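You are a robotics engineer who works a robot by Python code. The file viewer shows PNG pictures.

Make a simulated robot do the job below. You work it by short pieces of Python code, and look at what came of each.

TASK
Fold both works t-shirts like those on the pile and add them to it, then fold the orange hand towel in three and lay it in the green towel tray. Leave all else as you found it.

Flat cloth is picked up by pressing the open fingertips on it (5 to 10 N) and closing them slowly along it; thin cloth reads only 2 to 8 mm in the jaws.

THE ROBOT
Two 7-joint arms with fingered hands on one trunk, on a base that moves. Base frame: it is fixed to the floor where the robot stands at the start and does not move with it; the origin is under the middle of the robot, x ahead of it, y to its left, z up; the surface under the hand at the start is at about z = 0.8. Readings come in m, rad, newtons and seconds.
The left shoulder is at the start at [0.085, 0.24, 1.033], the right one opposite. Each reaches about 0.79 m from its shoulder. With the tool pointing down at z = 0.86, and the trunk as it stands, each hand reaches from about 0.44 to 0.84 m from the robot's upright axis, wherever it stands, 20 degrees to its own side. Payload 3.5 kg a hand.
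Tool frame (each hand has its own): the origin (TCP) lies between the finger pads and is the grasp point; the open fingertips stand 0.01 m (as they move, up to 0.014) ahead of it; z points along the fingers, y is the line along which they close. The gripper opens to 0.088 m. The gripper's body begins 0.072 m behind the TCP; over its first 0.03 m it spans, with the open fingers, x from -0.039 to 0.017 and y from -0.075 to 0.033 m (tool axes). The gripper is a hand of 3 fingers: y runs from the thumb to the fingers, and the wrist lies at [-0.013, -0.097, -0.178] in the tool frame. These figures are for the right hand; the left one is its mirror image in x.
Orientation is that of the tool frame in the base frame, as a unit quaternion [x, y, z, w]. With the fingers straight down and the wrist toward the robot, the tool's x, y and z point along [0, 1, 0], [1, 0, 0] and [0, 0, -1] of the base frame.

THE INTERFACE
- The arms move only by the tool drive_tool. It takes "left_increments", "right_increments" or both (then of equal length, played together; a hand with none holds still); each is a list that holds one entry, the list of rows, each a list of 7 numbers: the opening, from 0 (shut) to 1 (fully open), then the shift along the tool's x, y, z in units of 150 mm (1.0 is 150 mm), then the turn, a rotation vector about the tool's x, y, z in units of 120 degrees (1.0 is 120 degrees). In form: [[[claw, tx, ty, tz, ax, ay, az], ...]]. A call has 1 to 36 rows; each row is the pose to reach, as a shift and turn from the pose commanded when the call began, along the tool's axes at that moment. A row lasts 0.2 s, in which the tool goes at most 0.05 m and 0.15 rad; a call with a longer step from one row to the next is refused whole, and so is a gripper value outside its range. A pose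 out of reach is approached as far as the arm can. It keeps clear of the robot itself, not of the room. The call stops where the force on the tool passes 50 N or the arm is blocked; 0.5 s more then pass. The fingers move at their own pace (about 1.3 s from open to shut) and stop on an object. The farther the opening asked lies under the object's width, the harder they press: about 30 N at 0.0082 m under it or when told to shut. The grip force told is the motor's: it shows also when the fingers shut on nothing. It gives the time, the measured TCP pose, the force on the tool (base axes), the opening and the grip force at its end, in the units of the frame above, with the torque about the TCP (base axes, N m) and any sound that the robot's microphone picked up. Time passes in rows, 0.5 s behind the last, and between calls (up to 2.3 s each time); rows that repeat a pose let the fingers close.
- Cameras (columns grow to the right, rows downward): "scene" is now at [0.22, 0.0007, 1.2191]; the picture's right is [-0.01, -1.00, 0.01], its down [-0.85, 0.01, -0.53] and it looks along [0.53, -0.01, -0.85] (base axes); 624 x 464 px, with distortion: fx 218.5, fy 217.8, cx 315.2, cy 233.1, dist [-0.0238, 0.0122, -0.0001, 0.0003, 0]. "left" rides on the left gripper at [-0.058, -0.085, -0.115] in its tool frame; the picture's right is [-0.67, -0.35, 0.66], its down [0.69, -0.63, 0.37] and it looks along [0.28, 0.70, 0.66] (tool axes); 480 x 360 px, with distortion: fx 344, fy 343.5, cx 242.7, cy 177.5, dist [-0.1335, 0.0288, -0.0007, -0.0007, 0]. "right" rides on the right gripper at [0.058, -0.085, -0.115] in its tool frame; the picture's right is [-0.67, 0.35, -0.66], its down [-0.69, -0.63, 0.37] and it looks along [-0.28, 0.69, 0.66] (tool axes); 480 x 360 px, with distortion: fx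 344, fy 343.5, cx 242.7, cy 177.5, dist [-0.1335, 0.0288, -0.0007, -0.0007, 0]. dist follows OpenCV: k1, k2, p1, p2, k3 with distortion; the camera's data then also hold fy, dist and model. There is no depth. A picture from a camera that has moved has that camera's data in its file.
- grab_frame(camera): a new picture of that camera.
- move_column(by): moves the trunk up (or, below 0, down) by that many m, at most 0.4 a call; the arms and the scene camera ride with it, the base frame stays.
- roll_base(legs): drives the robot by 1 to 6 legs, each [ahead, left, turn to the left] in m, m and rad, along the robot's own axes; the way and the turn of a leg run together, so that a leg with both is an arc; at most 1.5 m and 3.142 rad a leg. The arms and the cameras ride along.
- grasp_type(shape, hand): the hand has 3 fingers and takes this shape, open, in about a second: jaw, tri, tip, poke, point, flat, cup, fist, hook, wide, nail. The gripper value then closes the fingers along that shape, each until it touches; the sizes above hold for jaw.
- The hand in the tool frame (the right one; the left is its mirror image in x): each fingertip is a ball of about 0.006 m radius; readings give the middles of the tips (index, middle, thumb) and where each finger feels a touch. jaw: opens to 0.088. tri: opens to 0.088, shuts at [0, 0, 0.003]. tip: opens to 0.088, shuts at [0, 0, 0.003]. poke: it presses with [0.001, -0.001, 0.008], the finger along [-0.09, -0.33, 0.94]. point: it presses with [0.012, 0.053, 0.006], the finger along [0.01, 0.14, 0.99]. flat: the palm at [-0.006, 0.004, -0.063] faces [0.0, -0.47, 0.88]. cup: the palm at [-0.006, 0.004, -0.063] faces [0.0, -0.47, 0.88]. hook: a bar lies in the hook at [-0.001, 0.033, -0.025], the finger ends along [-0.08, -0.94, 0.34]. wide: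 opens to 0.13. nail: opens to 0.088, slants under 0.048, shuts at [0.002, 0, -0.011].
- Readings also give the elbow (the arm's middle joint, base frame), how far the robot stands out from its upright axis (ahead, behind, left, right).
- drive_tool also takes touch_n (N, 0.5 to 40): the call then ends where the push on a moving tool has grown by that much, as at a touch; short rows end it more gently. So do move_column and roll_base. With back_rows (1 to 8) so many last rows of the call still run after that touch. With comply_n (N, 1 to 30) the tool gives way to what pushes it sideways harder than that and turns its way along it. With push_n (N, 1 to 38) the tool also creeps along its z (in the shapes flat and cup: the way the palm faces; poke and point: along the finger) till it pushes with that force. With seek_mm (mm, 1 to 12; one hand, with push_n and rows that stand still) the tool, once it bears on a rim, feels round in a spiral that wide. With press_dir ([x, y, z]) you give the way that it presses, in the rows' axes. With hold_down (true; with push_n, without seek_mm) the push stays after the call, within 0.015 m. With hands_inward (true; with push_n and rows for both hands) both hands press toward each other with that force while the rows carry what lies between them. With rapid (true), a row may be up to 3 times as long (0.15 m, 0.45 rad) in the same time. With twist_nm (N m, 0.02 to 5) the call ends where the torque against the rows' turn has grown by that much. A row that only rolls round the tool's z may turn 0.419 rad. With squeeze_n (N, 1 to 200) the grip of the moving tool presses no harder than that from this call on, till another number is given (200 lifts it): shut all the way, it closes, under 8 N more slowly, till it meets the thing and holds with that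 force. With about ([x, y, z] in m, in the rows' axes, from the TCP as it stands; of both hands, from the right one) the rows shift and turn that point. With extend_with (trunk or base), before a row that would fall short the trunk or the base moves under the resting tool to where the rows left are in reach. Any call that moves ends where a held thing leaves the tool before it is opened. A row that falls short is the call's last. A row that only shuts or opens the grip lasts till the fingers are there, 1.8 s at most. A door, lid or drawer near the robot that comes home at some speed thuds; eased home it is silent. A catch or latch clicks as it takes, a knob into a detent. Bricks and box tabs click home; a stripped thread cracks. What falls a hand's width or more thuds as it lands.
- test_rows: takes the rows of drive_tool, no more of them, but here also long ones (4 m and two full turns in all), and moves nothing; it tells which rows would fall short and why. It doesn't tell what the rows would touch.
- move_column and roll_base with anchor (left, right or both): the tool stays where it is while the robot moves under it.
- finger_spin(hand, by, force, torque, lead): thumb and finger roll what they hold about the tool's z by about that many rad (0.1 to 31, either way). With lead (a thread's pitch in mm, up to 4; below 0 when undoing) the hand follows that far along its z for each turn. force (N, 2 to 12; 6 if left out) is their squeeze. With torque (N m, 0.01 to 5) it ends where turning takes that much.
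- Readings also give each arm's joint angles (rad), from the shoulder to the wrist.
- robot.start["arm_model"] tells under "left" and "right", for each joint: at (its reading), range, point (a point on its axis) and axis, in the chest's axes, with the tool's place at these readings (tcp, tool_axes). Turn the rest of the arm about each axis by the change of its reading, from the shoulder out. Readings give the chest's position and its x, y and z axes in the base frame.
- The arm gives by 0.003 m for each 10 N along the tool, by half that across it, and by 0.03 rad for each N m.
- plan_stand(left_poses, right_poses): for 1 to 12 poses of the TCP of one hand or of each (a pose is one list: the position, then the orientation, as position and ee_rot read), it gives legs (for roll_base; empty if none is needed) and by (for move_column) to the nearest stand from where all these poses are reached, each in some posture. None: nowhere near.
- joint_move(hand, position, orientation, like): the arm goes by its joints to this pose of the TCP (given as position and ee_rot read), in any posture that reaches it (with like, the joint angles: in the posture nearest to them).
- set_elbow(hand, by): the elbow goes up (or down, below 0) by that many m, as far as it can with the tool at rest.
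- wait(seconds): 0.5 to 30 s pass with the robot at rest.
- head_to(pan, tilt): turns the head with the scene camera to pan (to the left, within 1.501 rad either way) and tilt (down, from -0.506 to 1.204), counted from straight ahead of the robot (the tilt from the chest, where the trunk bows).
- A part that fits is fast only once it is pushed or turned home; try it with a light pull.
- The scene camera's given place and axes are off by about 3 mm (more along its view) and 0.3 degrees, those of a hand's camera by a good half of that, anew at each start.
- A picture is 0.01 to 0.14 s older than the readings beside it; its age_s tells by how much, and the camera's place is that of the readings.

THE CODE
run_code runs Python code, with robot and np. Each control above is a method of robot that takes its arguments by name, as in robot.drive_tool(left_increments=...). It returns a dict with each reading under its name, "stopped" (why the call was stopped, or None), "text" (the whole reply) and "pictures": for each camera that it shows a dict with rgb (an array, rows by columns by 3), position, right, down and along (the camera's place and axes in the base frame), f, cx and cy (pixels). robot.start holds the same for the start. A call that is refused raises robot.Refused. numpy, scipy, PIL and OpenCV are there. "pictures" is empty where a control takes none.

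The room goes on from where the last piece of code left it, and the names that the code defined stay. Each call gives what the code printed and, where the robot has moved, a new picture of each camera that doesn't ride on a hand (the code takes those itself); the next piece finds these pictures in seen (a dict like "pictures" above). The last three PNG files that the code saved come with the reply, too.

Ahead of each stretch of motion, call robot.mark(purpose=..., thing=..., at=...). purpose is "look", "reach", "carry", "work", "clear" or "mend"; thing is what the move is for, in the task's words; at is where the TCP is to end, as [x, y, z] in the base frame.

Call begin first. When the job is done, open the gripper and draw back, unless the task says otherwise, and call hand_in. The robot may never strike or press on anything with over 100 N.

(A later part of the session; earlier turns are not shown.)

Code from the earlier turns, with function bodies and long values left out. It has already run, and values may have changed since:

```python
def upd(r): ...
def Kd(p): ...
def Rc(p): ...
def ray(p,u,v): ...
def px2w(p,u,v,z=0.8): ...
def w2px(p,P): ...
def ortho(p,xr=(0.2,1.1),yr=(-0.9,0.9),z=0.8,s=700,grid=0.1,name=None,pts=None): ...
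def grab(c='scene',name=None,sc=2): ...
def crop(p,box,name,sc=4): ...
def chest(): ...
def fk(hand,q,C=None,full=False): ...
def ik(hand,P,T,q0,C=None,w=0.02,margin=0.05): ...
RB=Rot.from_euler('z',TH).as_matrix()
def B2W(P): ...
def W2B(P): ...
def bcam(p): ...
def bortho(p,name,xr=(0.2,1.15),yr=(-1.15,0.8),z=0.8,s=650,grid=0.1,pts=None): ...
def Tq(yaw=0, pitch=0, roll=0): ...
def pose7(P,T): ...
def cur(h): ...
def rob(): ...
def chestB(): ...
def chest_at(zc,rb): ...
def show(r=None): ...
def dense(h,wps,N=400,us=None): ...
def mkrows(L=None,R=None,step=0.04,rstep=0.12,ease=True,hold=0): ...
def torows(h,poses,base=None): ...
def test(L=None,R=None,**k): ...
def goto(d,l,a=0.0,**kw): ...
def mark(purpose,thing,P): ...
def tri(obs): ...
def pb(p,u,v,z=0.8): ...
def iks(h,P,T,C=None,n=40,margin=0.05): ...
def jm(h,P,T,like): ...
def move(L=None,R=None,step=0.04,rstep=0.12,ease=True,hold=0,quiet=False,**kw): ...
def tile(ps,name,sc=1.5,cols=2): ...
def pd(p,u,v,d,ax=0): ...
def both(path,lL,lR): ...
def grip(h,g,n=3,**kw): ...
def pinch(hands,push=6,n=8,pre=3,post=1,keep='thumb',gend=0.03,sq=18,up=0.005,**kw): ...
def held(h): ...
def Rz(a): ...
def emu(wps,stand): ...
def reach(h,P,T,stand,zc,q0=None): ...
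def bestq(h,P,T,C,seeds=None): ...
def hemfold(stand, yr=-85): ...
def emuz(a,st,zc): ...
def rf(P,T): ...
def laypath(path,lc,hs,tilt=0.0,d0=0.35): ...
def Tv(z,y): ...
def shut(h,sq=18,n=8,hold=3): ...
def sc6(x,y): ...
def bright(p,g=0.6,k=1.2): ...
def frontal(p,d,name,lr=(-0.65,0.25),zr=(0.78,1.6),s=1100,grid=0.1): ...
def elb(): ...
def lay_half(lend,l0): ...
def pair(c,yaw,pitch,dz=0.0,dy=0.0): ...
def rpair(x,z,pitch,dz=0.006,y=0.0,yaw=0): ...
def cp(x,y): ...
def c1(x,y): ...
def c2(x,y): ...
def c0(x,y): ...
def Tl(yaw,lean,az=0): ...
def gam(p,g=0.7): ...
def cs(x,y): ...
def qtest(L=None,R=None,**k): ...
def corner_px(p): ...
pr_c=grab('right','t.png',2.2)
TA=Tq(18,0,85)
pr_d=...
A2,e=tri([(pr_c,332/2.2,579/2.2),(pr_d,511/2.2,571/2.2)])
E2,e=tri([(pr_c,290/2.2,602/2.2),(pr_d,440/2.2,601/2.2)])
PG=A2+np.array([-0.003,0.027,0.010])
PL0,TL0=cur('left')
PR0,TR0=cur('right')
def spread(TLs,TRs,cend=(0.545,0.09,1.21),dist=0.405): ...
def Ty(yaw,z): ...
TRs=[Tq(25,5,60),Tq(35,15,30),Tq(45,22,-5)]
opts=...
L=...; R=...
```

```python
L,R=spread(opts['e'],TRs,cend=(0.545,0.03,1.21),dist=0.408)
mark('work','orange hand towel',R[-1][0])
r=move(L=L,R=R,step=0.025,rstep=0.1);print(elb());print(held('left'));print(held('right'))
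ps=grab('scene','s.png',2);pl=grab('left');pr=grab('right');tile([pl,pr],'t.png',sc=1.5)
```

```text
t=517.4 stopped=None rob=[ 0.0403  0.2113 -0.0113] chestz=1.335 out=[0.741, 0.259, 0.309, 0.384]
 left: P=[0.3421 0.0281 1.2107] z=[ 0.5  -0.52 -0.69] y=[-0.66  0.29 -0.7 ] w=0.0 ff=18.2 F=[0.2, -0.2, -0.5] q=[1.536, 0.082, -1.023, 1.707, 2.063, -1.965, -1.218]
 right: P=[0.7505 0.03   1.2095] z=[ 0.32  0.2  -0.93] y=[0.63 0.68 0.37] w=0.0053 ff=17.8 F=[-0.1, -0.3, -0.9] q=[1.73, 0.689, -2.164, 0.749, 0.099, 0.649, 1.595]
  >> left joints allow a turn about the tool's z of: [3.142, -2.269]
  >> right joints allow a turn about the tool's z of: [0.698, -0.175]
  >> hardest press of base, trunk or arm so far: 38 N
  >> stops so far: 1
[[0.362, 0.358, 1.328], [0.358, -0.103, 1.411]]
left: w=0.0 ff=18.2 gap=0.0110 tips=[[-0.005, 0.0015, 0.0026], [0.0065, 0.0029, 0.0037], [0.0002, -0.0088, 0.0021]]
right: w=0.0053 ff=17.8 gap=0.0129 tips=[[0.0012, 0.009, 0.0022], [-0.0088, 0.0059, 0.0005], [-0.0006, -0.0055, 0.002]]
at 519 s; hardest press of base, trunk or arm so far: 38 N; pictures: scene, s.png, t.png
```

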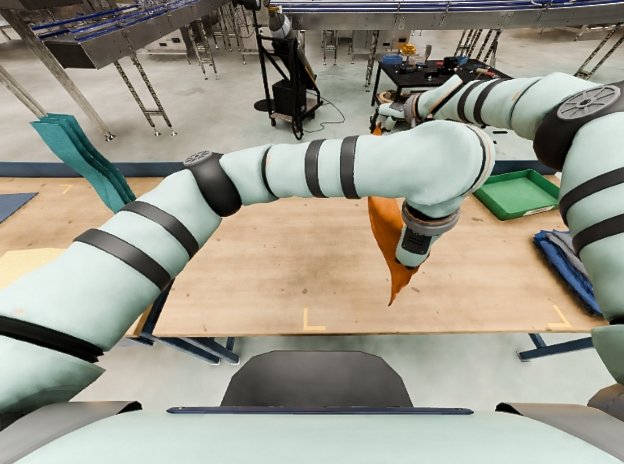

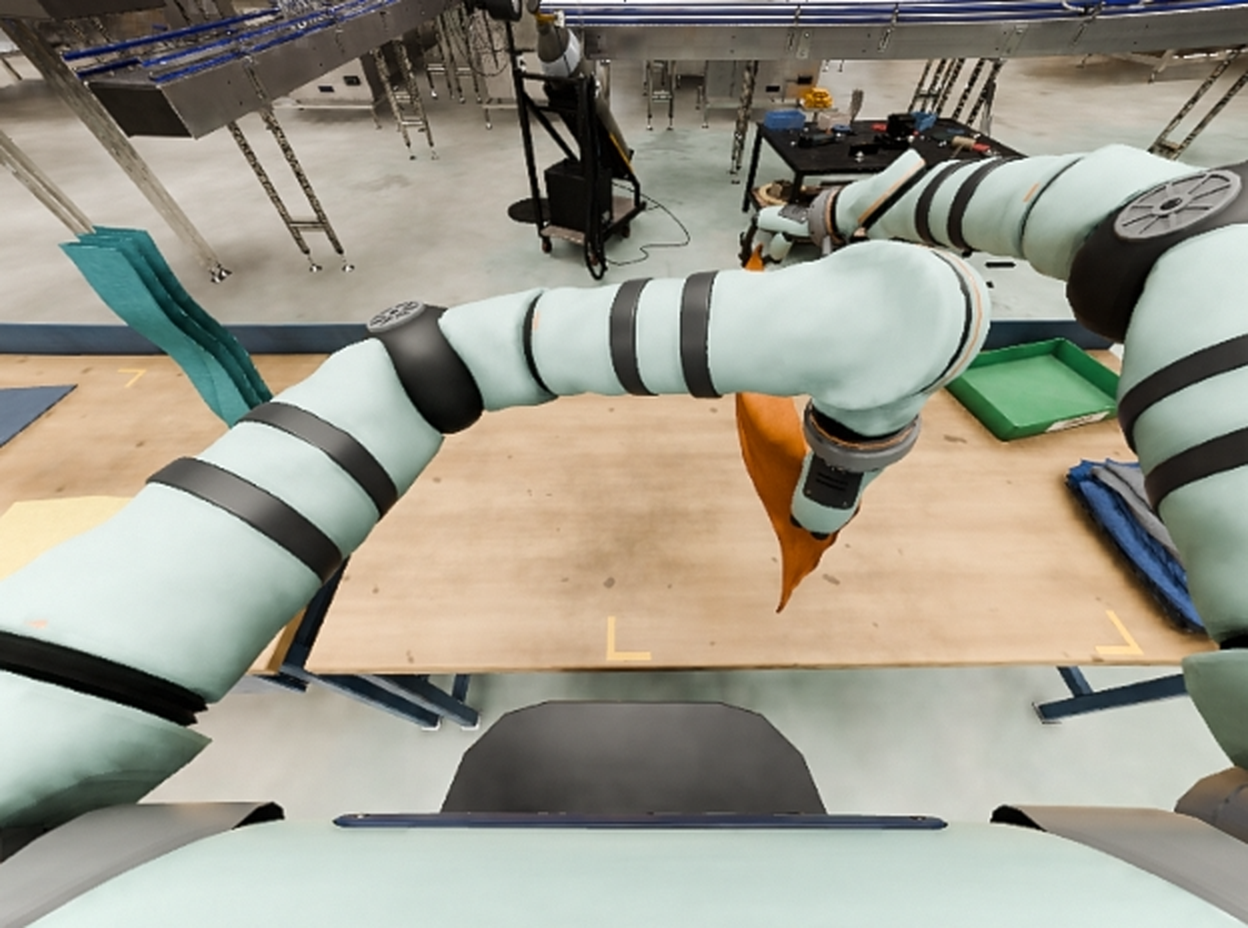

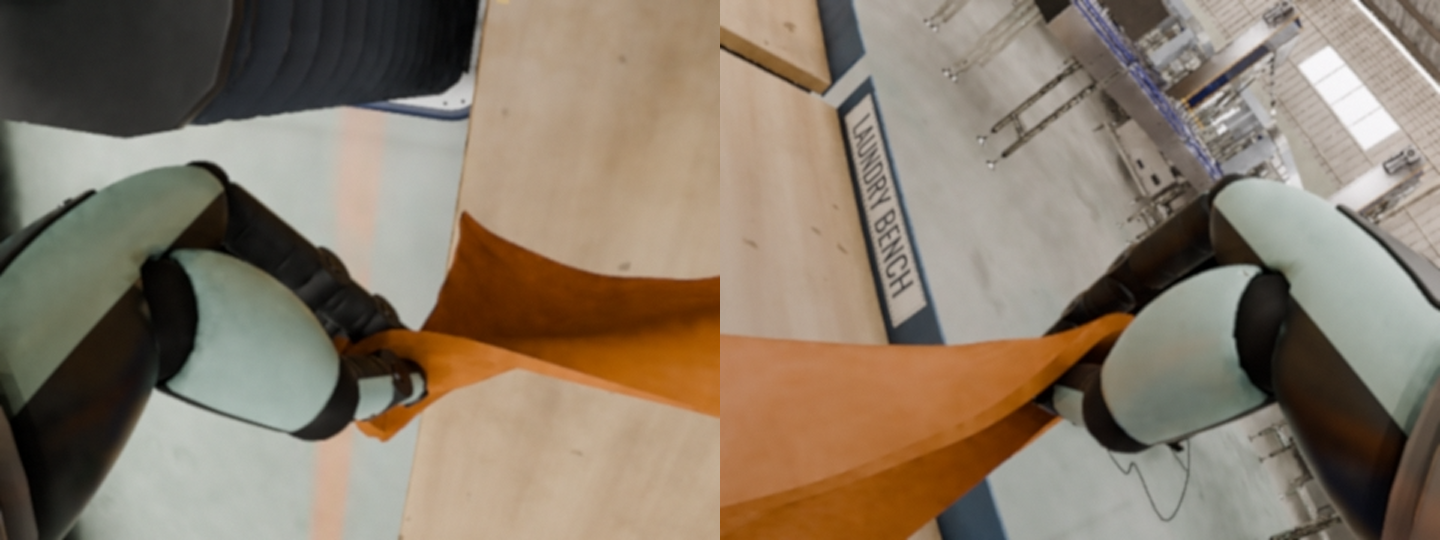

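```python
TLe=opts['e'][-1]
mark('work','orange hand towel',[0.76,0.36,0.845])
r=upd(robot.move_column(by=-0.095));show(r);print(elb())
L=[([0.349,0.075,1.062],TLe)];R=[([0.761,0.075,1.062],Tq(42,25,-5))]
o=qtest(L=L,R=R);print(o)
if o[0] and not r['stopped']:
    r=move(L=L,R=R,step=0.02)
    if not r['bad']:
        r=upd(robot.move_column(by=-0.065));show(r);print(elb())
        if not r['stopped']:
            r=goto(0.04,rob()[1]+0.16,0.0);show(r)
print(held('left'));print(held('right'))
ps=grab('scene','s.png',2);pl=grab('left');pr=grab('right');tile([pl,pr],'t.png',sc=1.5)
```

```text
t=520.5 stopped=None rob=[ 0.0403  0.2113 -0.0113] chestz=1.237 out=[0.741, 0.259, 0.306, 0.416]
 left: P=[0.3404 0.0285 1.1174] z=[ 0.5  -0.52 -0.69] y=[-0.66  0.29 -0.7 ] w=0.0 ff=18.1 F=[1.1, 0.8, -0.5] q=[1.791, 0.194, -1.194, 1.756, 2.101, -1.648, -1.297]
 right: P=[0.7506 0.0298 1.1183] z=[ 0.32  0.2  -0.93] y=[0.63 0.69 0.37] w=0.0053 ff=18.3 F=[-0.5, -0.2, -0.2] q=[1.752, 0.812, -1.976, 0.904, -0.18, 0.565, 1.763]
  >> hardest press of base, trunk or arm so far: 38 N
  >> stops so far: 1
[[0.38, 0.364, 1.297], [0.363, -0.131, 1.32]]
(True, 'every row is in reach')
t=522.8 stopped=None rob=[ 0.0403  0.2113 -0.0113] chestz=1.238 out=[0.752, 0.259, 0.3, 0.398]
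 left: P=[0.3507 0.0766 1.0604] z=[ 0.5  -0.52 -0.69] y=[-0.66  0.29 -0.69] w=0.0 ff=18.5 F=[0.6, 0.6, -0.2] q=[1.634, 0.298, -1.278, 1.916, 1.955, -1.602, -1.307]
 right: P=[0.7621 0.0747 1.0592] z=[ 0.37  0.22 -0.9 ] y=[0.65 0.63 0.42] w=0.0053 ff=18.0 F=[-1.0, -0.2, 0.0] q=[1.616, 0.703, -1.862, 0.89, -0.105, 0.332, 1.752]
  >> left joints allow a turn about the tool's z of: [1.745, -2.793]
  >> right joints allow a turn about the tool's z of: [1.92, -0.349]
  >> hardest press of base, trunk or arm so far: 38 N
  >> stops so far: 1
t=524.3 stopped=None rob=[ 0.0403  0.2113 -0.0113] chestz=1.172 out=[0.751, 0.259, 0.3, 0.416]
 left: P=[0.3498 0.0761 0.9951] z=[ 0.5  -0.52 -0.69] y=[-0.66  0.29 -0.69] w=0.0 ff=18.3 F=[0.4, 0.2, 0.4] q=[1.822, 0.335, -1.372, 1.97, 1.958, -1.44, -1.293]
 right: P=[0.7622 0.0776 0.9957] z=[ 0.37  0.23 -0.9 ] y=[0.65 0.63 0.43] w=0.0053 ff=17.9 F=[0.4, 0.2, -1.2] q=[1.726, 0.796, -1.929, 1.066, 0.072, 0.23, 1.669]
  >> hardest press of base, trunk or arm so far: 38 N
  >> stops so far: 1
[[0.406, 0.4, 1.23], [0.388, -0.132, 1.224]]
t=526.0 stopped=None rob=[0.045  0.3691 0.0057] chestz=1.173 out=[0.752, 0.258, 0.295, 0.42]
 left: P=[0.3513 0.2353 0.995 ] z=[ 0.51 -0.51 -0.7 ] y=[-0.66  0.29 -0.69] w=0.0 ff=17.9 F=[-0.5, -0.7, -0.9] q=[1.82, 0.335, -1.372, 1.97, 1.958, -1.44, -1.293]
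 right: P=[0.7631 0.2379 0.9938] z=[ 0.37  0.23 -0.9 ] y=[0.65 0.63 0.43] w=0.0053 ff=17.9 F=[0.5, -0.4, -0.5] q=[1.723, 0.794, -1.927, 1.061, 0.07, 0.234, 1.669]
  >> hardest press of base, trunk or arm so far: 38 N
  >> stops so far: 1
left: w=0.0 ff=17.9 gap=0.0110 tips=[[-0.005, 0.0015, 0.0026], [0.0065, 0.0029, 0.0037], [0.0002, -0.0088, 0.0021]]
right: w=0.0053 ff=17.9 gap=0.0129 tips=[[0.0012, 0.009, 0.0022], [-0.0088, 0.0059, 0.0005], [-0.0006, -0.0055, 0.002]]
at 527 s; hardest press of base, trunk or arm so far: 38 N; pictures: scene, s.png, t.png
```

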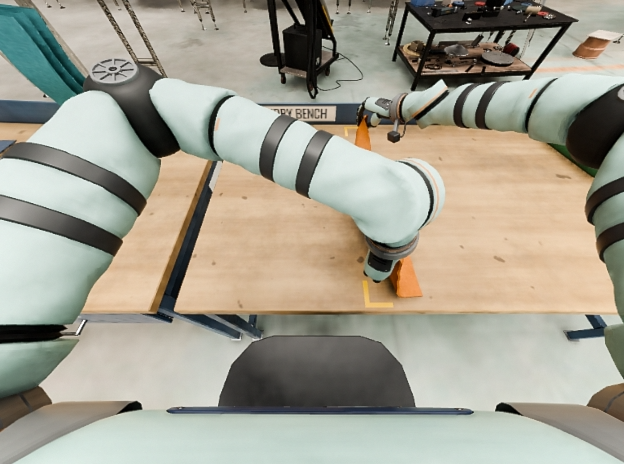

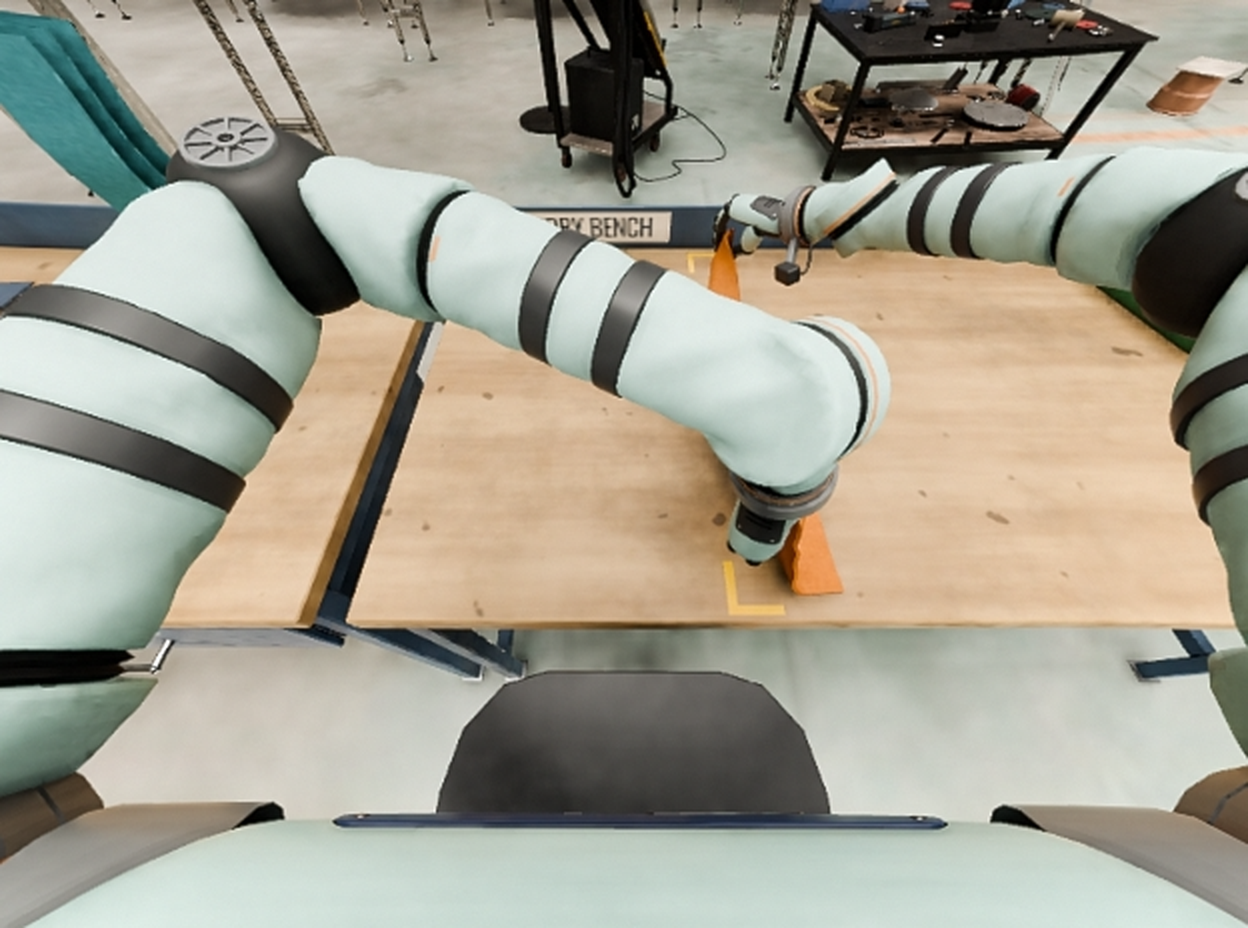

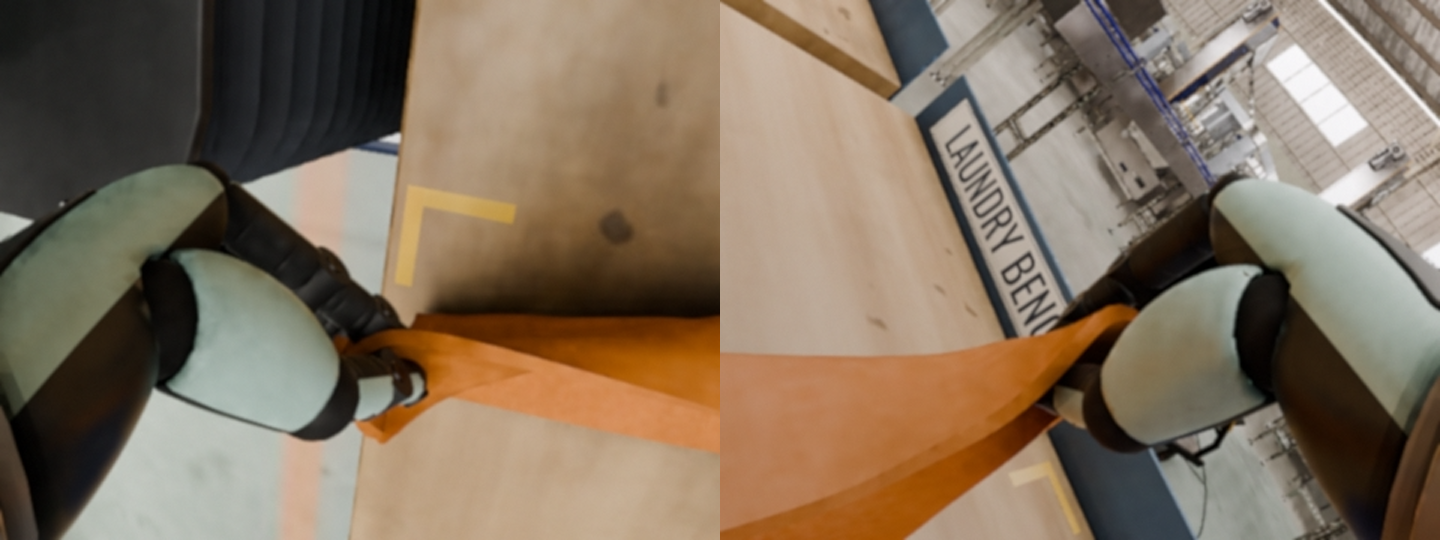

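```python
print(pb(ps,843/2,591/2,0.805))
done=False
for dl in (0.165,0.15,0.135,0.12):
  for (yR,pR) in ((38,30),(32,36)):
    L=[([0.35,0.236+dl*0.6,0.91],TLe),([0.35,0.236+dl,0.848],TLe)]
    R=[([0.762,0.238+dl*0.6,0.91],Tq(40,28,-5)),([0.762,0.238+dl,0.845],Tq(yR,pR,-5))]
    o=qtest(L=L,R=R);print(dl,yR,o)
    if o[0]: done=True;break
  if done: break
```

```text
[0.3265 0.0959 0.805 ]
0.165 38 (True, 'every row is in reach')
at 527 s; hardest press of base, trunk or arm so far: 38 N; pictures: scene
```

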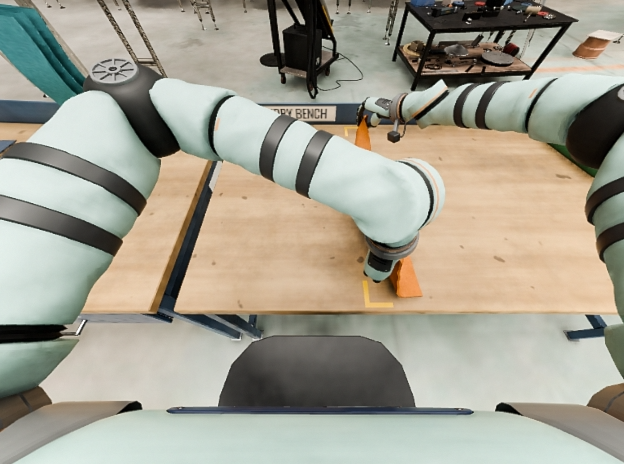

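```python
dl=0.155
L=[([0.35,0.236+dl*0.6,0.91],TLe),([0.35,0.236+dl,0.848],TLe)]
R=[([0.762,0.238+dl*0.6,0.91],Tq(40,28,-5)),([0.762,0.238+dl,0.842],Tq(38,28,-5))]
o=qtest(L=L,R=R);print(o)
if o[0]:
    r=move(L=L,R=R,step=0.022);print(elb());print(held('left'));print(held('right'))
    ps=grab('scene','s.png',2);pl=grab('left');pr=grab('right');tile([pl,pr],'t.png',sc=1.5)
    bortho(ps,'o.png',xr=(0.25,0.9),yr=(-0.05,0.6),s=1400,grid=0.05,z=0.805)
```

```text
(True, 'every row is in reach')
t=530.4 stopped=None rob=[0.045  0.369  0.0057] chestz=1.173 out=[0.752, 0.258, 0.413, 0.308]
 left: P=[0.3508 0.3939 0.8483] z=[ 0.5  -0.52 -0.69] y=[-0.66  0.29 -0.69] w=0.0 ff=18.0 F=[-0.9, -0.5, -0.1] q=[1.363, 0.717, -1.63, 2.286, 1.401, -1.311, -1.428]
 right: P=[0.7628 0.3993 0.8408] z=[ 0.42  0.22 -0.88] y=[0.67 0.58 0.47] w=0.0054 ff=17.8 F=[0.0, 0.6, -0.1] q=[1.372, 0.094, -1.6, 0.281, 0.012, 0.18, 1.452]
  >> left joints allow a turn about the tool's z of: [2.094, -3.316]
  >> right joints allow a turn about the tool's z of: [0.873, 0.0]
  >> hardest press of base, trunk or arm so far: 38 N
  >> stops so far: 1
[[0.379, 0.715, 1.121], [0.379, 0.203, 1.07]]
left: w=0.0 ff=18.0 gap=0.0110 tips=[[-0.005, 0.0015, 0.0026], [0.0065, 0.0029, 0.0037], [0.0002, -0.0088, 0.0021]]
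right: w=0.0054 ff=17.8 gap=0.0129 tips=[[0.0012, 0.009, 0.0022], [-0.0088, 0.0059, 0.0005], [-0.0006, -0.0055, 0.002]]
at 530 s; hardest press of base, trunk or arm so far: 38 N; pictures: scene, s.png, t.png, o.png
```

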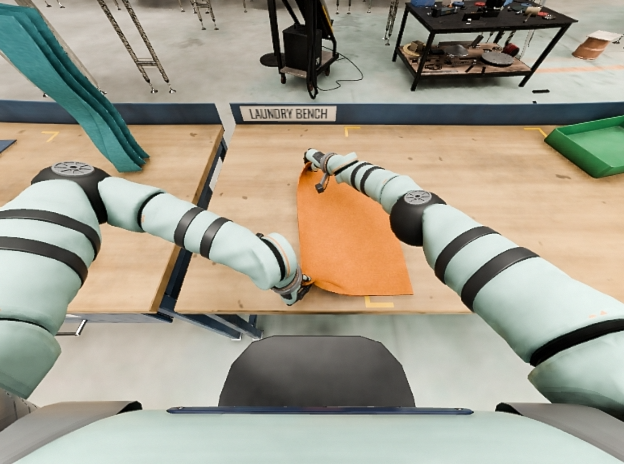

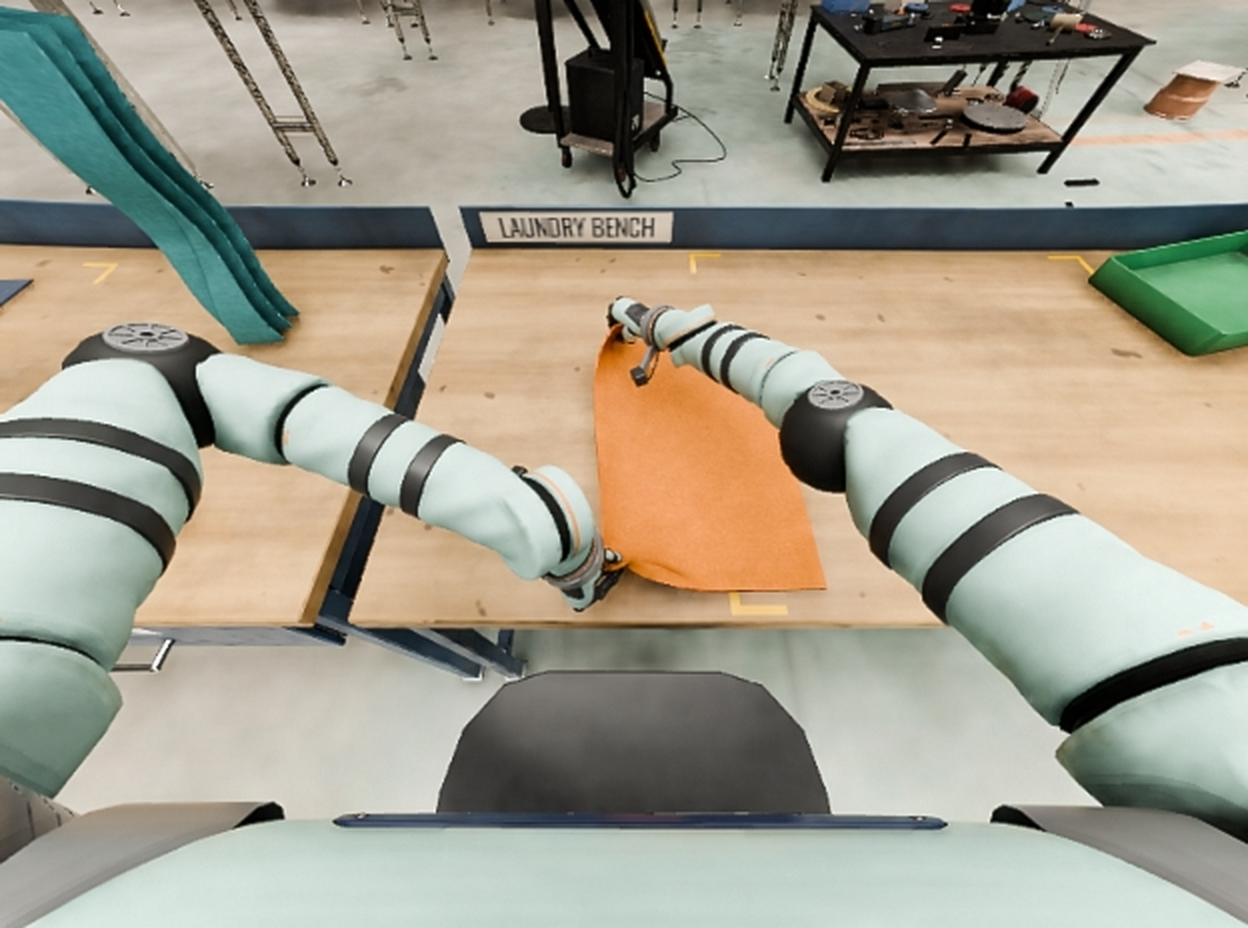

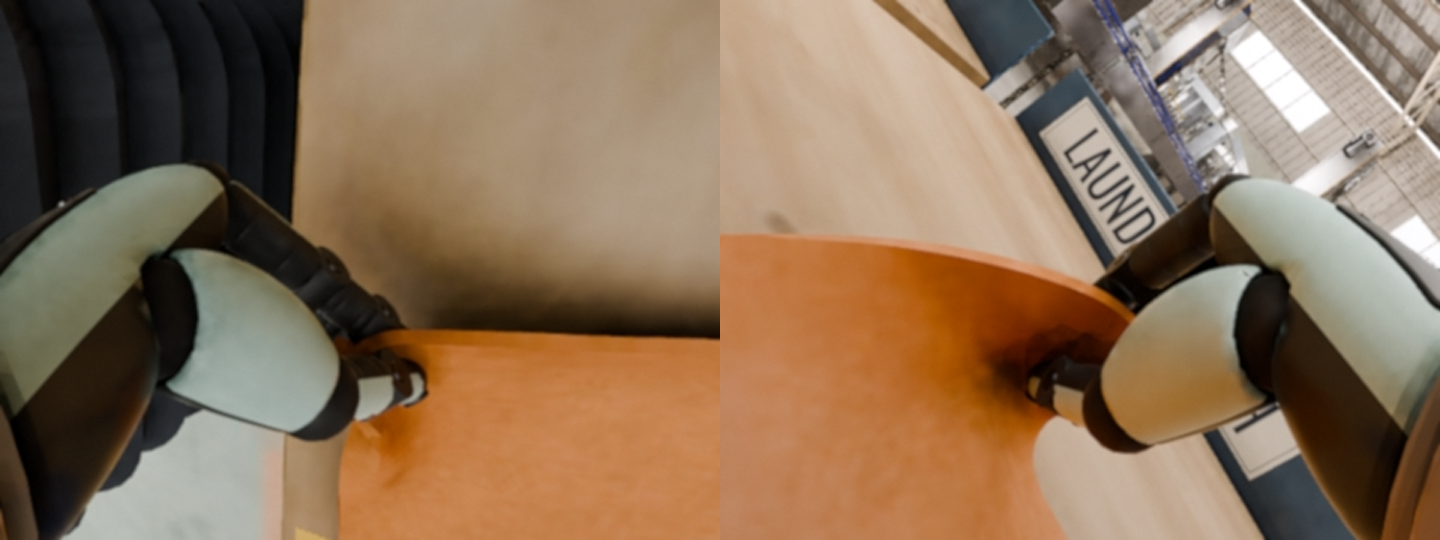

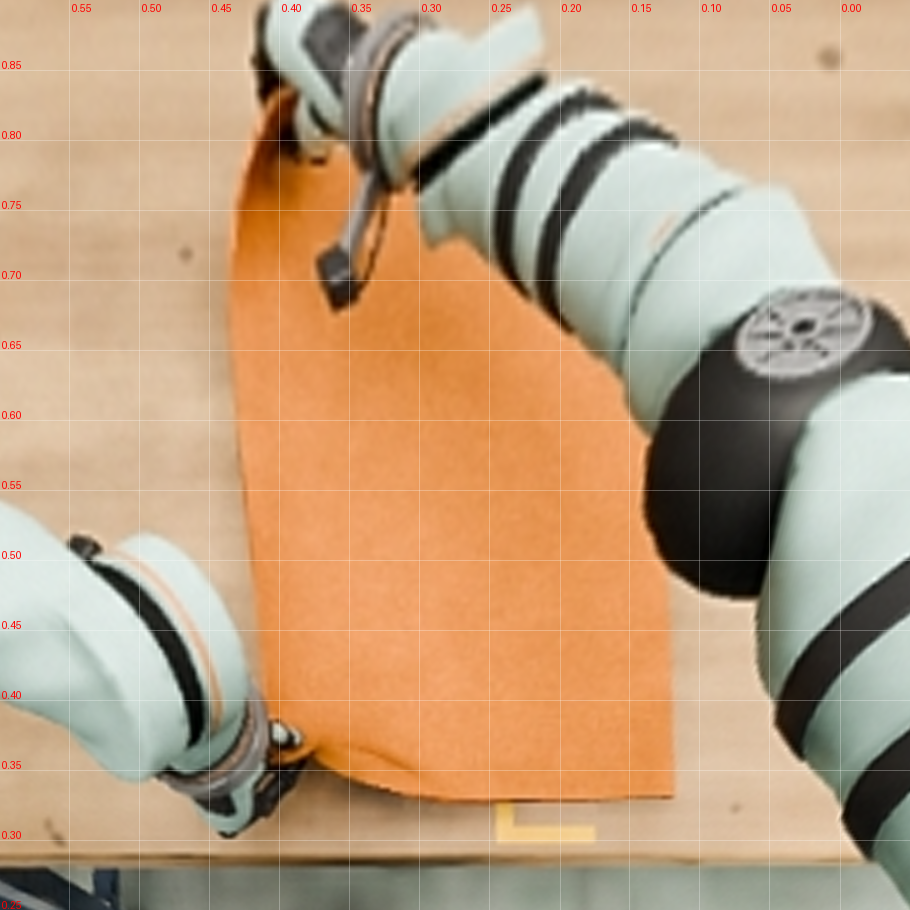

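```python
L=[([0.349,0.395,0.849],TLe,0.28),([0.322,0.423,0.875],TLe,0.3),([0.32,0.44,0.94],Ty(-175,[0.35,-0.55,-0.76]),0.3),([0.36,0.46,0.99],Tq(-110,15),0.35),([0.40,0.48,0.98],Tq(-50,8),0.45),([0.40,0.495,0.95],Tq(0,0),0.55)]
R=[([0.760,0.397,0.843],Tq(38,28,-5),0.28),([0.760,0.397,0.885],Tq(38,28,-5),0.32),([0.72,0.37,0.96],Tq(32,24),0.35),([0.62,0.31,0.985],Tq(20,15),0.4),([0.50,0.265,0.975],Tq(8,6),0.5),([0.40,0.245,0.95],Tq(0,0),0.55)]
o=qtest(L=L,R=R);print(o)
if o[0]:
    mark('clear','orange hand towel',[0.40,0.495,0.95])
    grip(['left','right'],0.28,n=2)
    r=move(L=L[:3],R=R[:3],step=0.025);print(elb())
    ps=grab('scene','s.png',2)
    bortho(ps,'o.png',xr=(0.25,0.9),yr=(-0.05,0.6),s=1400,grid=0.05,z=0.805)
```

```text
(False, 'left hand would fall short: row 29, 30, 31, 32, 33, 34, 35, 36 (row 29: joint 4 at its end (1 is at the shoulder); short by 0.003 m and 0.122 rad; the last pose is in rea')
at 530 s; hardest press of base, trunk or arm so far: 38 N; pictures: scene
```

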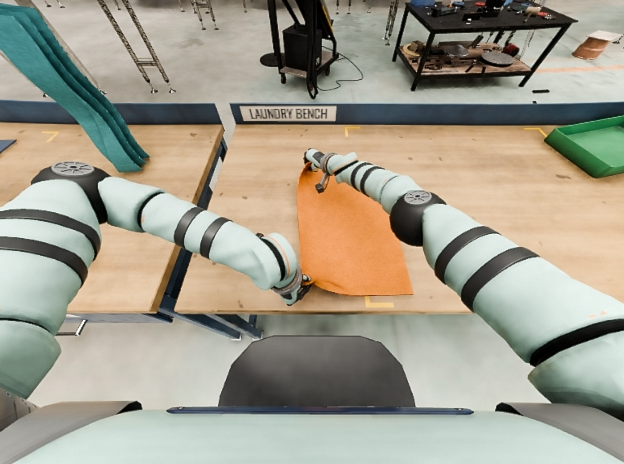

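```python
L=[([0.349,0.395,0.849],TLe,0.28),([0.322,0.423,0.875],TLe,0.3),([0.34,0.44,0.94],Ty(-175,[0.35,-0.55,-0.76]),0.3),([0.40,0.46,0.98],Tq(-110,15),0.35),([0.45,0.48,0.97],Tq(-50,8),0.45),([0.465,0.495,0.93],Tq(0,0),0.55)]
R=[([0.760,0.397,0.843],Tq(38,28,-5),0.28),([0.760,0.397,0.885],Tq(38,28,-5),0.32),([0.72,0.36,0.96],Tq(32,24),0.35),([0.63,0.30,0.98],Tq(20,15),0.4),([0.53,0.26,0.965],Tq(8,6),0.5),([0.465,0.245,0.93],Tq(0,0),0.55)]
o=qtest(L=L,R=R);print(o)
if o[0]:
    mark('clear','orange hand towel',[0.465,0.495,0.93])
    grip(['left','right'],0.28,n=2)
    r=move(L=L,R=R,step=0.03,rstep=0.135);print(elb())
    ps=grab('scene','s.png',2)
    bortho(ps,'o.png',xr=(0.25,0.9),yr=(-0.05,0.6),s=1400,grid=0.05,z=0.805)
```

```text
(True, 'every row is in reach')
t=539.4 stopped=None rob=[0.0451 0.369  0.0057] chestz=1.173 out=[0.48, 0.258, 0.47, 0.42]
 left: P=[0.4648 0.4942 0.9306] z=[ 0.  0. -1.] y=[ 1. -0.  0.] w=0.0475 ff=0.0 F=[0.9, -0.6, -0.8] q=[1.665, 1.018, -1.728, 2.33, 1.197, -1.545, 2.342]
 right: P=[0.4638 0.2416 0.9329] z=[-0. -0. -1.] y=[ 1.  0. -0.] w=0.047 ff=0.1 F=[0.3, 0.6, -0.1] q=[2.053, 0.915, -2.166, 2.332, 1.079, -1.223, 2.51]
  >> left joints allow a turn about the tool's z of: [0.873, -0.524]
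  >> right joints allow a turn about the tool's z of: [0.524, -6.283]
  >> hardest press of base, trunk or arm so far: 38 N
  >> stops so far: 1
[[0.358, 0.768, 1.229], [0.358, 0.024, 1.313]]
at 539 s; hardest press of base, trunk or arm so far: 38 N; pictures: scene, s.png, o.png
```

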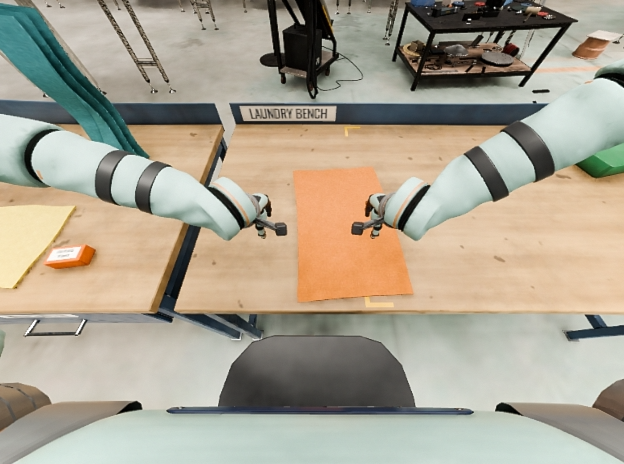

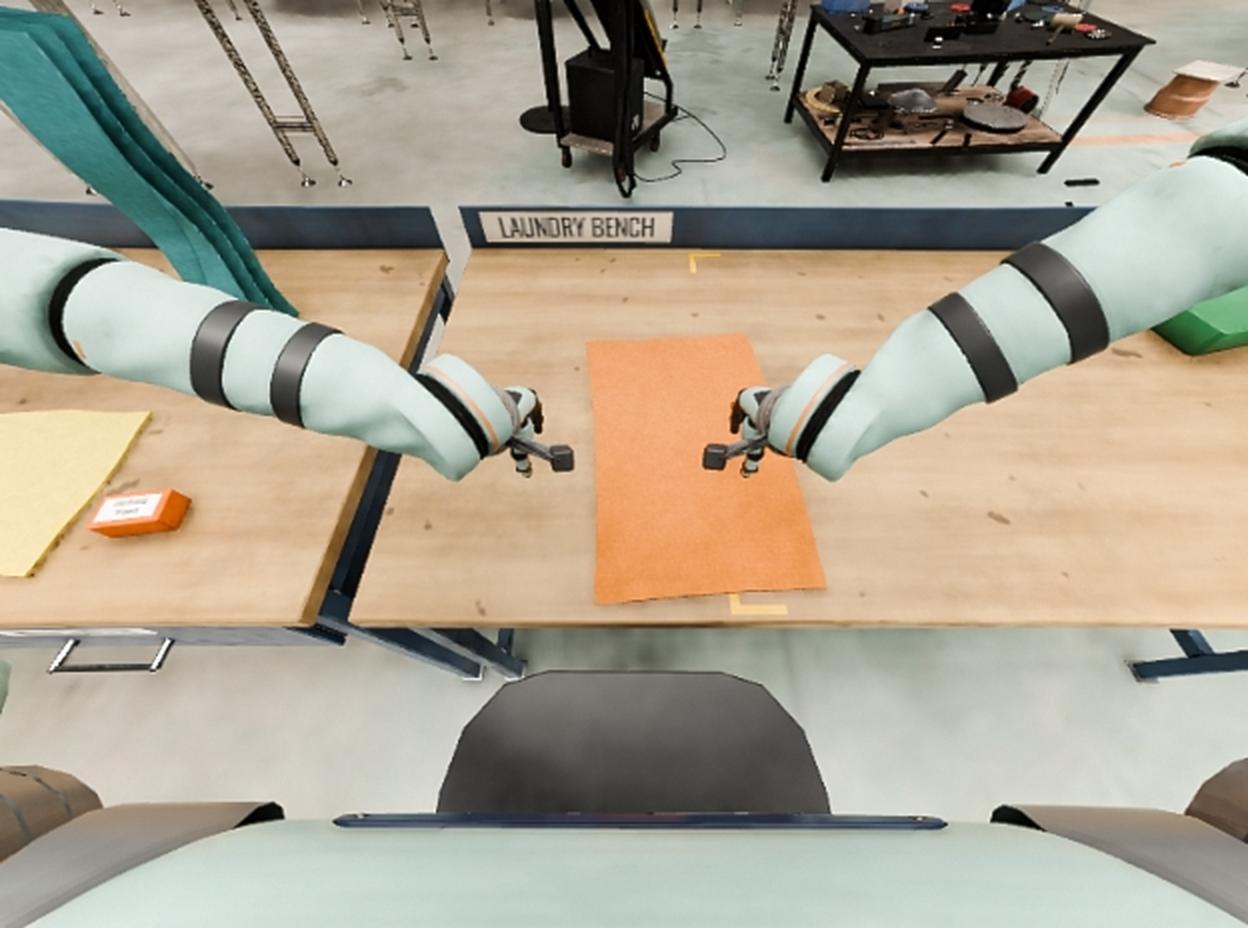

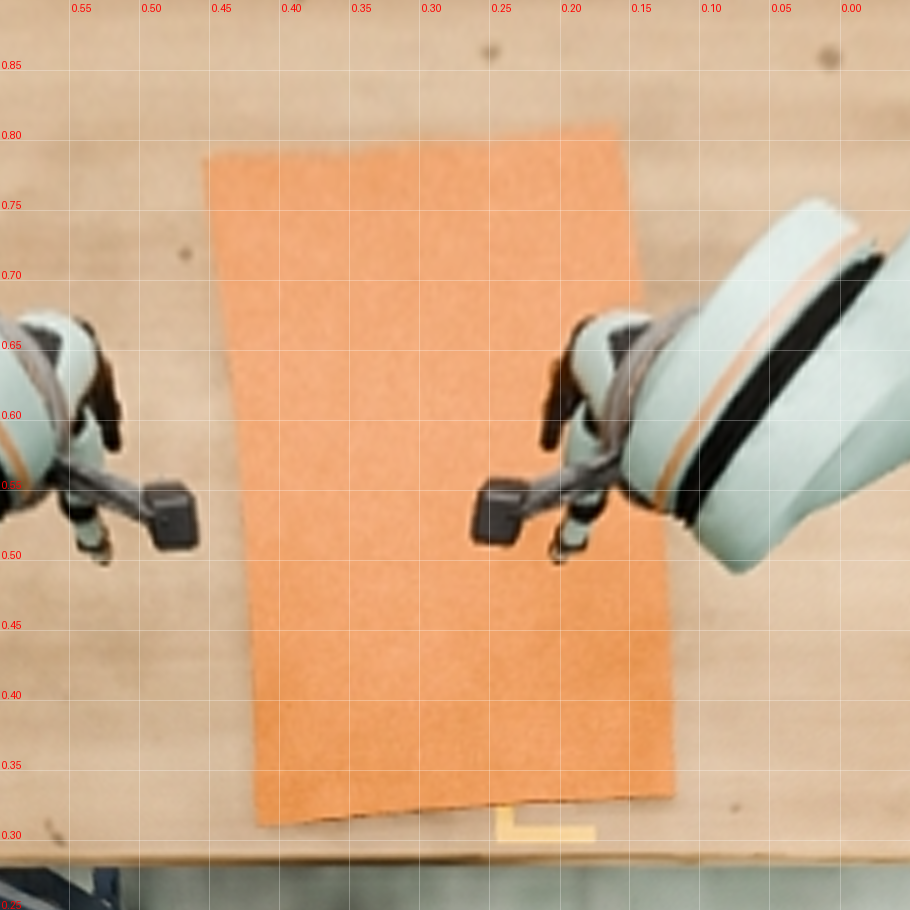

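```python
cs_=[pb(ps,u/2,v/2,0.804) for u,v in [(596.5,603),(826.5,587.5),(586,341),(746,335)]];print(cs_)
TH=4.8;O=np.array([0.3205,0.2665,0]);ea=Rz(np.radians(TH))[:,0];eb=Rz(np.radians(TH))[:,1]
def tw(path,hb=0.118):
    return dict(L=[(O+s*ea+hb*eb+[0,0,z],Tq(TH,p))+tuple(g) for s,z,p,*g in path],R=[(O+s*ea-hb*eb+[0,0,z],Tq(TH,p))+tuple(g) for s,z,p,*g in path])
path=[(0.03,0.87,6,0.47),(0.018,0.816,6,0.47),(0.045,0.815,6),(0.07,0.87,0),(0.15,0.90,-8),(0.22,0.87,-16),(0.257,0.83,-20),(0.32,0.825,-5)]
for st in [(0.045,0.28,0.0),(0.01,0.28,0.0),(-0.02,0.275,0.0)]:
    a=tw(path);print(st,qtest(L=emu(a['L'],st),R=emu(a['R'],st)))
```

```text
[array([0.3109, 0.4138, 0.804 ]), array([0.3309, 0.1171, 0.804 ]), array([0.7877, 0.4538, 0.804 ]), array([0.8049, 0.1564, 0.804 ])]
(0.045, 0.28, 0.0) (False, 'left hand would fall short: row 3, 4, 5, 6, 7, 8, 9, 10, 11, 12, 13, 14, 15, 16, 17, 18, 19, 20, 21, 22, 23, 24, 25, 26, 27, 28, 29, 30, 31 (row 3: joint 4 at its end (1 ')
(0.01, 0.28, 0.0) (False, 'left hand would fall short: row 3, 4, 5, 6, 7, 8, 9, 10, 11, 12, 13, 14, 15, 16, 17, 18, 19, 20, 21, 22, 23, 24, 25, 26, 27, 28, 29, 30, 31 (row 3: joint 4 at its end (1 ')
(-0.02, 0.275, 0.0) (False, 'left hand would fall short: row 3, 4, 5, 6, 7, 8, 9, 10, 11, 12, 13, 14, 15, 16, 17, 18, 19, 20, 21, 22, 23, 24, 25, 26, 27, 28, 29, 30, 31, 32 (row 3: joint 4 at its end')
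at 539 s; hardest press of base, trunk or arm so far: 38 N; pictures: scene
```

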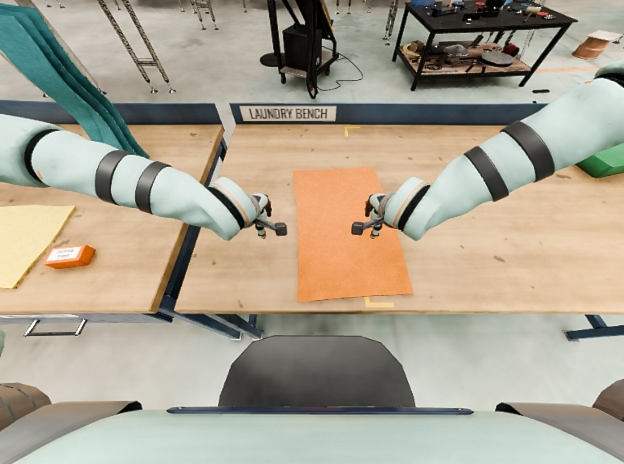

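```python
path=[(0.03,0.87,5,0.47),(0.018,0.816,5,0.47),(0.045,0.815,5),(0.07,0.87,0),(0.15,0.90,-5),(0.22,0.87,-8),(0.257,0.83,-8)]
for st in [(-0.04,0.27,0.0),(-0.055,0.27,0.0),(-0.07,0.27,0.0),(-0.055,0.235,np.radians(4.8)),(-0.07,0.235,np.radians(4.8))]:
    a=tw(path);print(st,qtest(L=emu(a['L'],st),R=emu(a['R'],st)))
```

```text
(-0.04, 0.27, 0.0) (False, 'left hand would fall short: row 3, 4, 5, 6, 7, 8, 9, 10, 11, 12, 13, 14, 15, 16, 17, 18, 19, 20, 21, 22, 23, 24, 25, 26, 27, 28, 29, 30 (row 3: joint 4 at its end (1 is a')
(-0.055, 0.27, 0.0) (False, 'left hand would fall short: row 3, 4, 5, 6, 7, 8, 9, 10, 11, 12, 13, 14, 15, 16, 17, 18, 19, 20, 21, 22, 23, 24, 25, 26, 27, 28, 29, 30 (row 3: joint 4 at its end (1 is a')
(-0.07, 0.27, 0.0) (False, 'left hand would fall short: row 3, 4, 5, 6, 7, 8, 9, 10, 11, 12, 13, 14, 15, 16, 17, 18, 19, 20, 21, 22, 23, 24, 25, 26, 27, 28, 29, 30, 31 (row 3: joint 4 at its end (1 ')
(-0.055, 0.235, np.float64(0.08377580409572781)) (False, 'left hand would fall short: row 3, 4, 5, 6, 7, 8, 9, 10, 11, 12, 13, 14, 15, 16, 17, 18, 19, 20, 21, 22, 23, 24, 25, 26, 27, 28, 29, 30 (row 3: joint 4 at its end (1 is a')
(-0.07, 0.235, np.float64(0.08377580409572781)) (False, 'left hand would fall short: row 3, 4, 5, 6, 7, 8, 9, 10, 11, 12, 13, 14, 15, 16, 17, 18, 19, 20, 21, 22, 23, 24, 25, 26, 27, 28, 29, 30 (row 3: joint 3, 4, 7 at its end (')
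at 539 s; hardest press of base, trunk or arm so far: 38 N; pictures: scene
```

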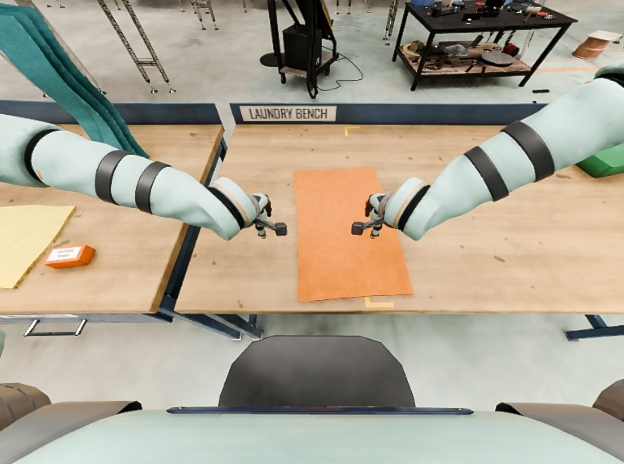

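```python
print(rob(),cur('left')[0])
```

```text
[ 0.0451  0.369  -4.706 ] [0.4648 0.4942 0.9306]
at 539 s; hardest press of base, trunk or arm so far: 38 N; pictures: none, as the robot has not moved
```

```python
TH=float(np.arctan2(RB[1,0],RB[0,0]));print(np.degrees(TH),rob())
TW_A=4.6;TW_O=np.array([0.321,0.2655,0]);TW_a=Rz(np.radians(TW_A))[:,0];TW_b=Rz(np.radians(TW_A))[:,1]
def tw(path,hb=0.118):
    return dict(L=[(TW_O+s*TW_a+hb*TW_b+[0,0,z],Tq(TW_A,p))+tuple(g) for s,z,p,*g in path],R=[(TW_O+s*TW_a-hb*TW_b+[0,0,z],Tq(TW_A,p))+tuple(g) for s,z,p,*g in path])
path=[(0.03,0.87,5,0.47),(0.018,0.816,5,0.47),(0.045,0.815,5),(0.07,0.87,0),(0.15,0.90,-5),(0.22,0.87,-10),(0.257,0.83,-12),(0.32,0.825,0)]
for st in [(0.045,0.28,0.0),(0.02,0.28,0.0),(0.0,0.28,0.0),(-0.02,0.275,0.0),(-0.04,0.275,0.0)]:
    a=tw(path);print(st,qtest(L=emu(a['L'],st),R=emu(a['R'],st)))
```

```text
5.06 [0.0451 0.369  0.0057]
(0.045, 0.28, 0.0) (False, "left hand would fall short: row 4, 5 (row 4: the arm would meet the robot's body; short by 0.025 m and 0.017 rad; another posture of the arm reaches the last pose; with e")
(0.02, 0.28, 0.0) (True, 'every row is in reach')
(0.0, 0.28, 0.0) (True, 'every row is in reach')
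(-0.02, 0.275, 0.0) (True, 'every row is in reach')
(-0.04, 0.275, 0.0) (True, 'every row is in reach')
at 539 s; hardest press of base, trunk or arm so far: 38 N; pictures: scene
```

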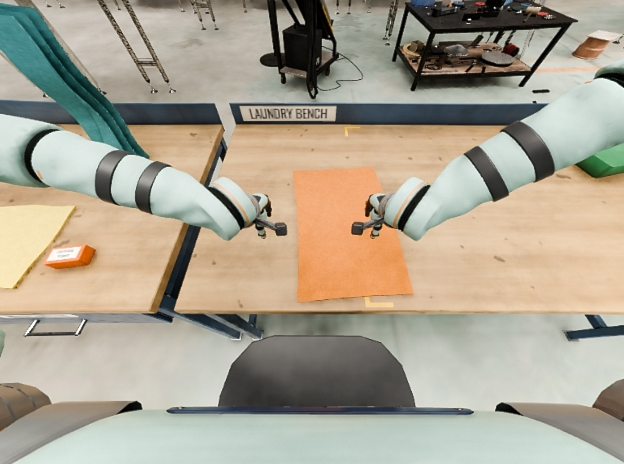

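```python
a=tw([(0.02,0.87,5,0.48)])
mark('reach','orange hand towel',TW_O+0.018*TW_a+0.118*TW_b+[0,0,0.816])
r=goto(0.0,0.28,0.0);show(r)
o=qtest(**a);print(o)
if o[0]:
    r=move(**a,step=0.03);print(elb())
    ps=grab('scene');pl=grab('left');pr=grab('right');tile([pl,pr],'t.png',sc=1.5)
    bortho(pl,'o.png',xr=(0.26,0.42),yr=(0.28,0.46),s=3500,grid=0.02,z=0.804)
    bortho(pr,'o2.png',xr=(0.26,0.42),yr=(0.08,0.26),s=3500,grid=0.02,z=0.804)
```

```text
t=541.1 stopped=None rob=[-0.0013  0.282  -0.0153] chestz=1.172 out=[0.48, 0.254, 0.469, 0.421]
 left: P=[0.42   0.4003 0.9313] z=[ 0.  0. -1.] y=[ 1.   -0.01  0.  ] w=0.0479 ff=0.1 F=[1.2, 0.3, -0.8] q=[1.663, 1.018, -1.728, 2.328, 1.197, -1.543, 2.34]
 right: P=[0.4184 0.1473 0.9314] z=[-0.  0. -1.] y=[ 1.   -0.01 -0.  ] w=0.047 ff=0.1 F=[-0.1, -0.9, -0.7] q=[2.053, 0.915, -2.166, 2.33, 1.079, -1.222, 2.508]
  >> hardest press of base, trunk or arm so far: 38 N
  >> stops so far: 1
(True, 'every row is in reach')
t=542.6 stopped=None rob=[-0.0012  0.2823 -0.0153] chestz=1.172 out=[0.421, 0.254, 0.421, 0.445]
 left: P=[0.33   0.3852 0.8697] z=[ 0.09  0.   -1.  ] y=[0.99 0.08 0.09] w=0.0422 ff=0.1 F=[-1.2, 0.1, -0.3] q=[1.445, 0.745, -1.834, 2.489, 1.182, -2.171, 3.026]
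 right: P=[0.3507 0.1512 0.8707] z=[ 0.09  0.01 -1.  ] y=[0.99 0.08 0.09] w=0.0417 ff=0.1 F=[-0.7, 0.9, -0.6] q=[1.62, 0.88, -2.047, 2.498, 0.841, -1.735, 2.749]
  >> left joints allow a turn about the tool's z of: [5.236, 0.0]
  >> right joints allow a turn about the tool's z of: [0.349, -4.887]
  >> hardest press of base, trunk or arm so far: 38 N
  >> stops so far: 1
[[0.342, 0.625, 1.14], [0.331, -0.091, 1.199]]
at 543 s; hardest press of base, trunk or arm so far: 38 N; pictures: scene, t.png, o.png, o2.png
```

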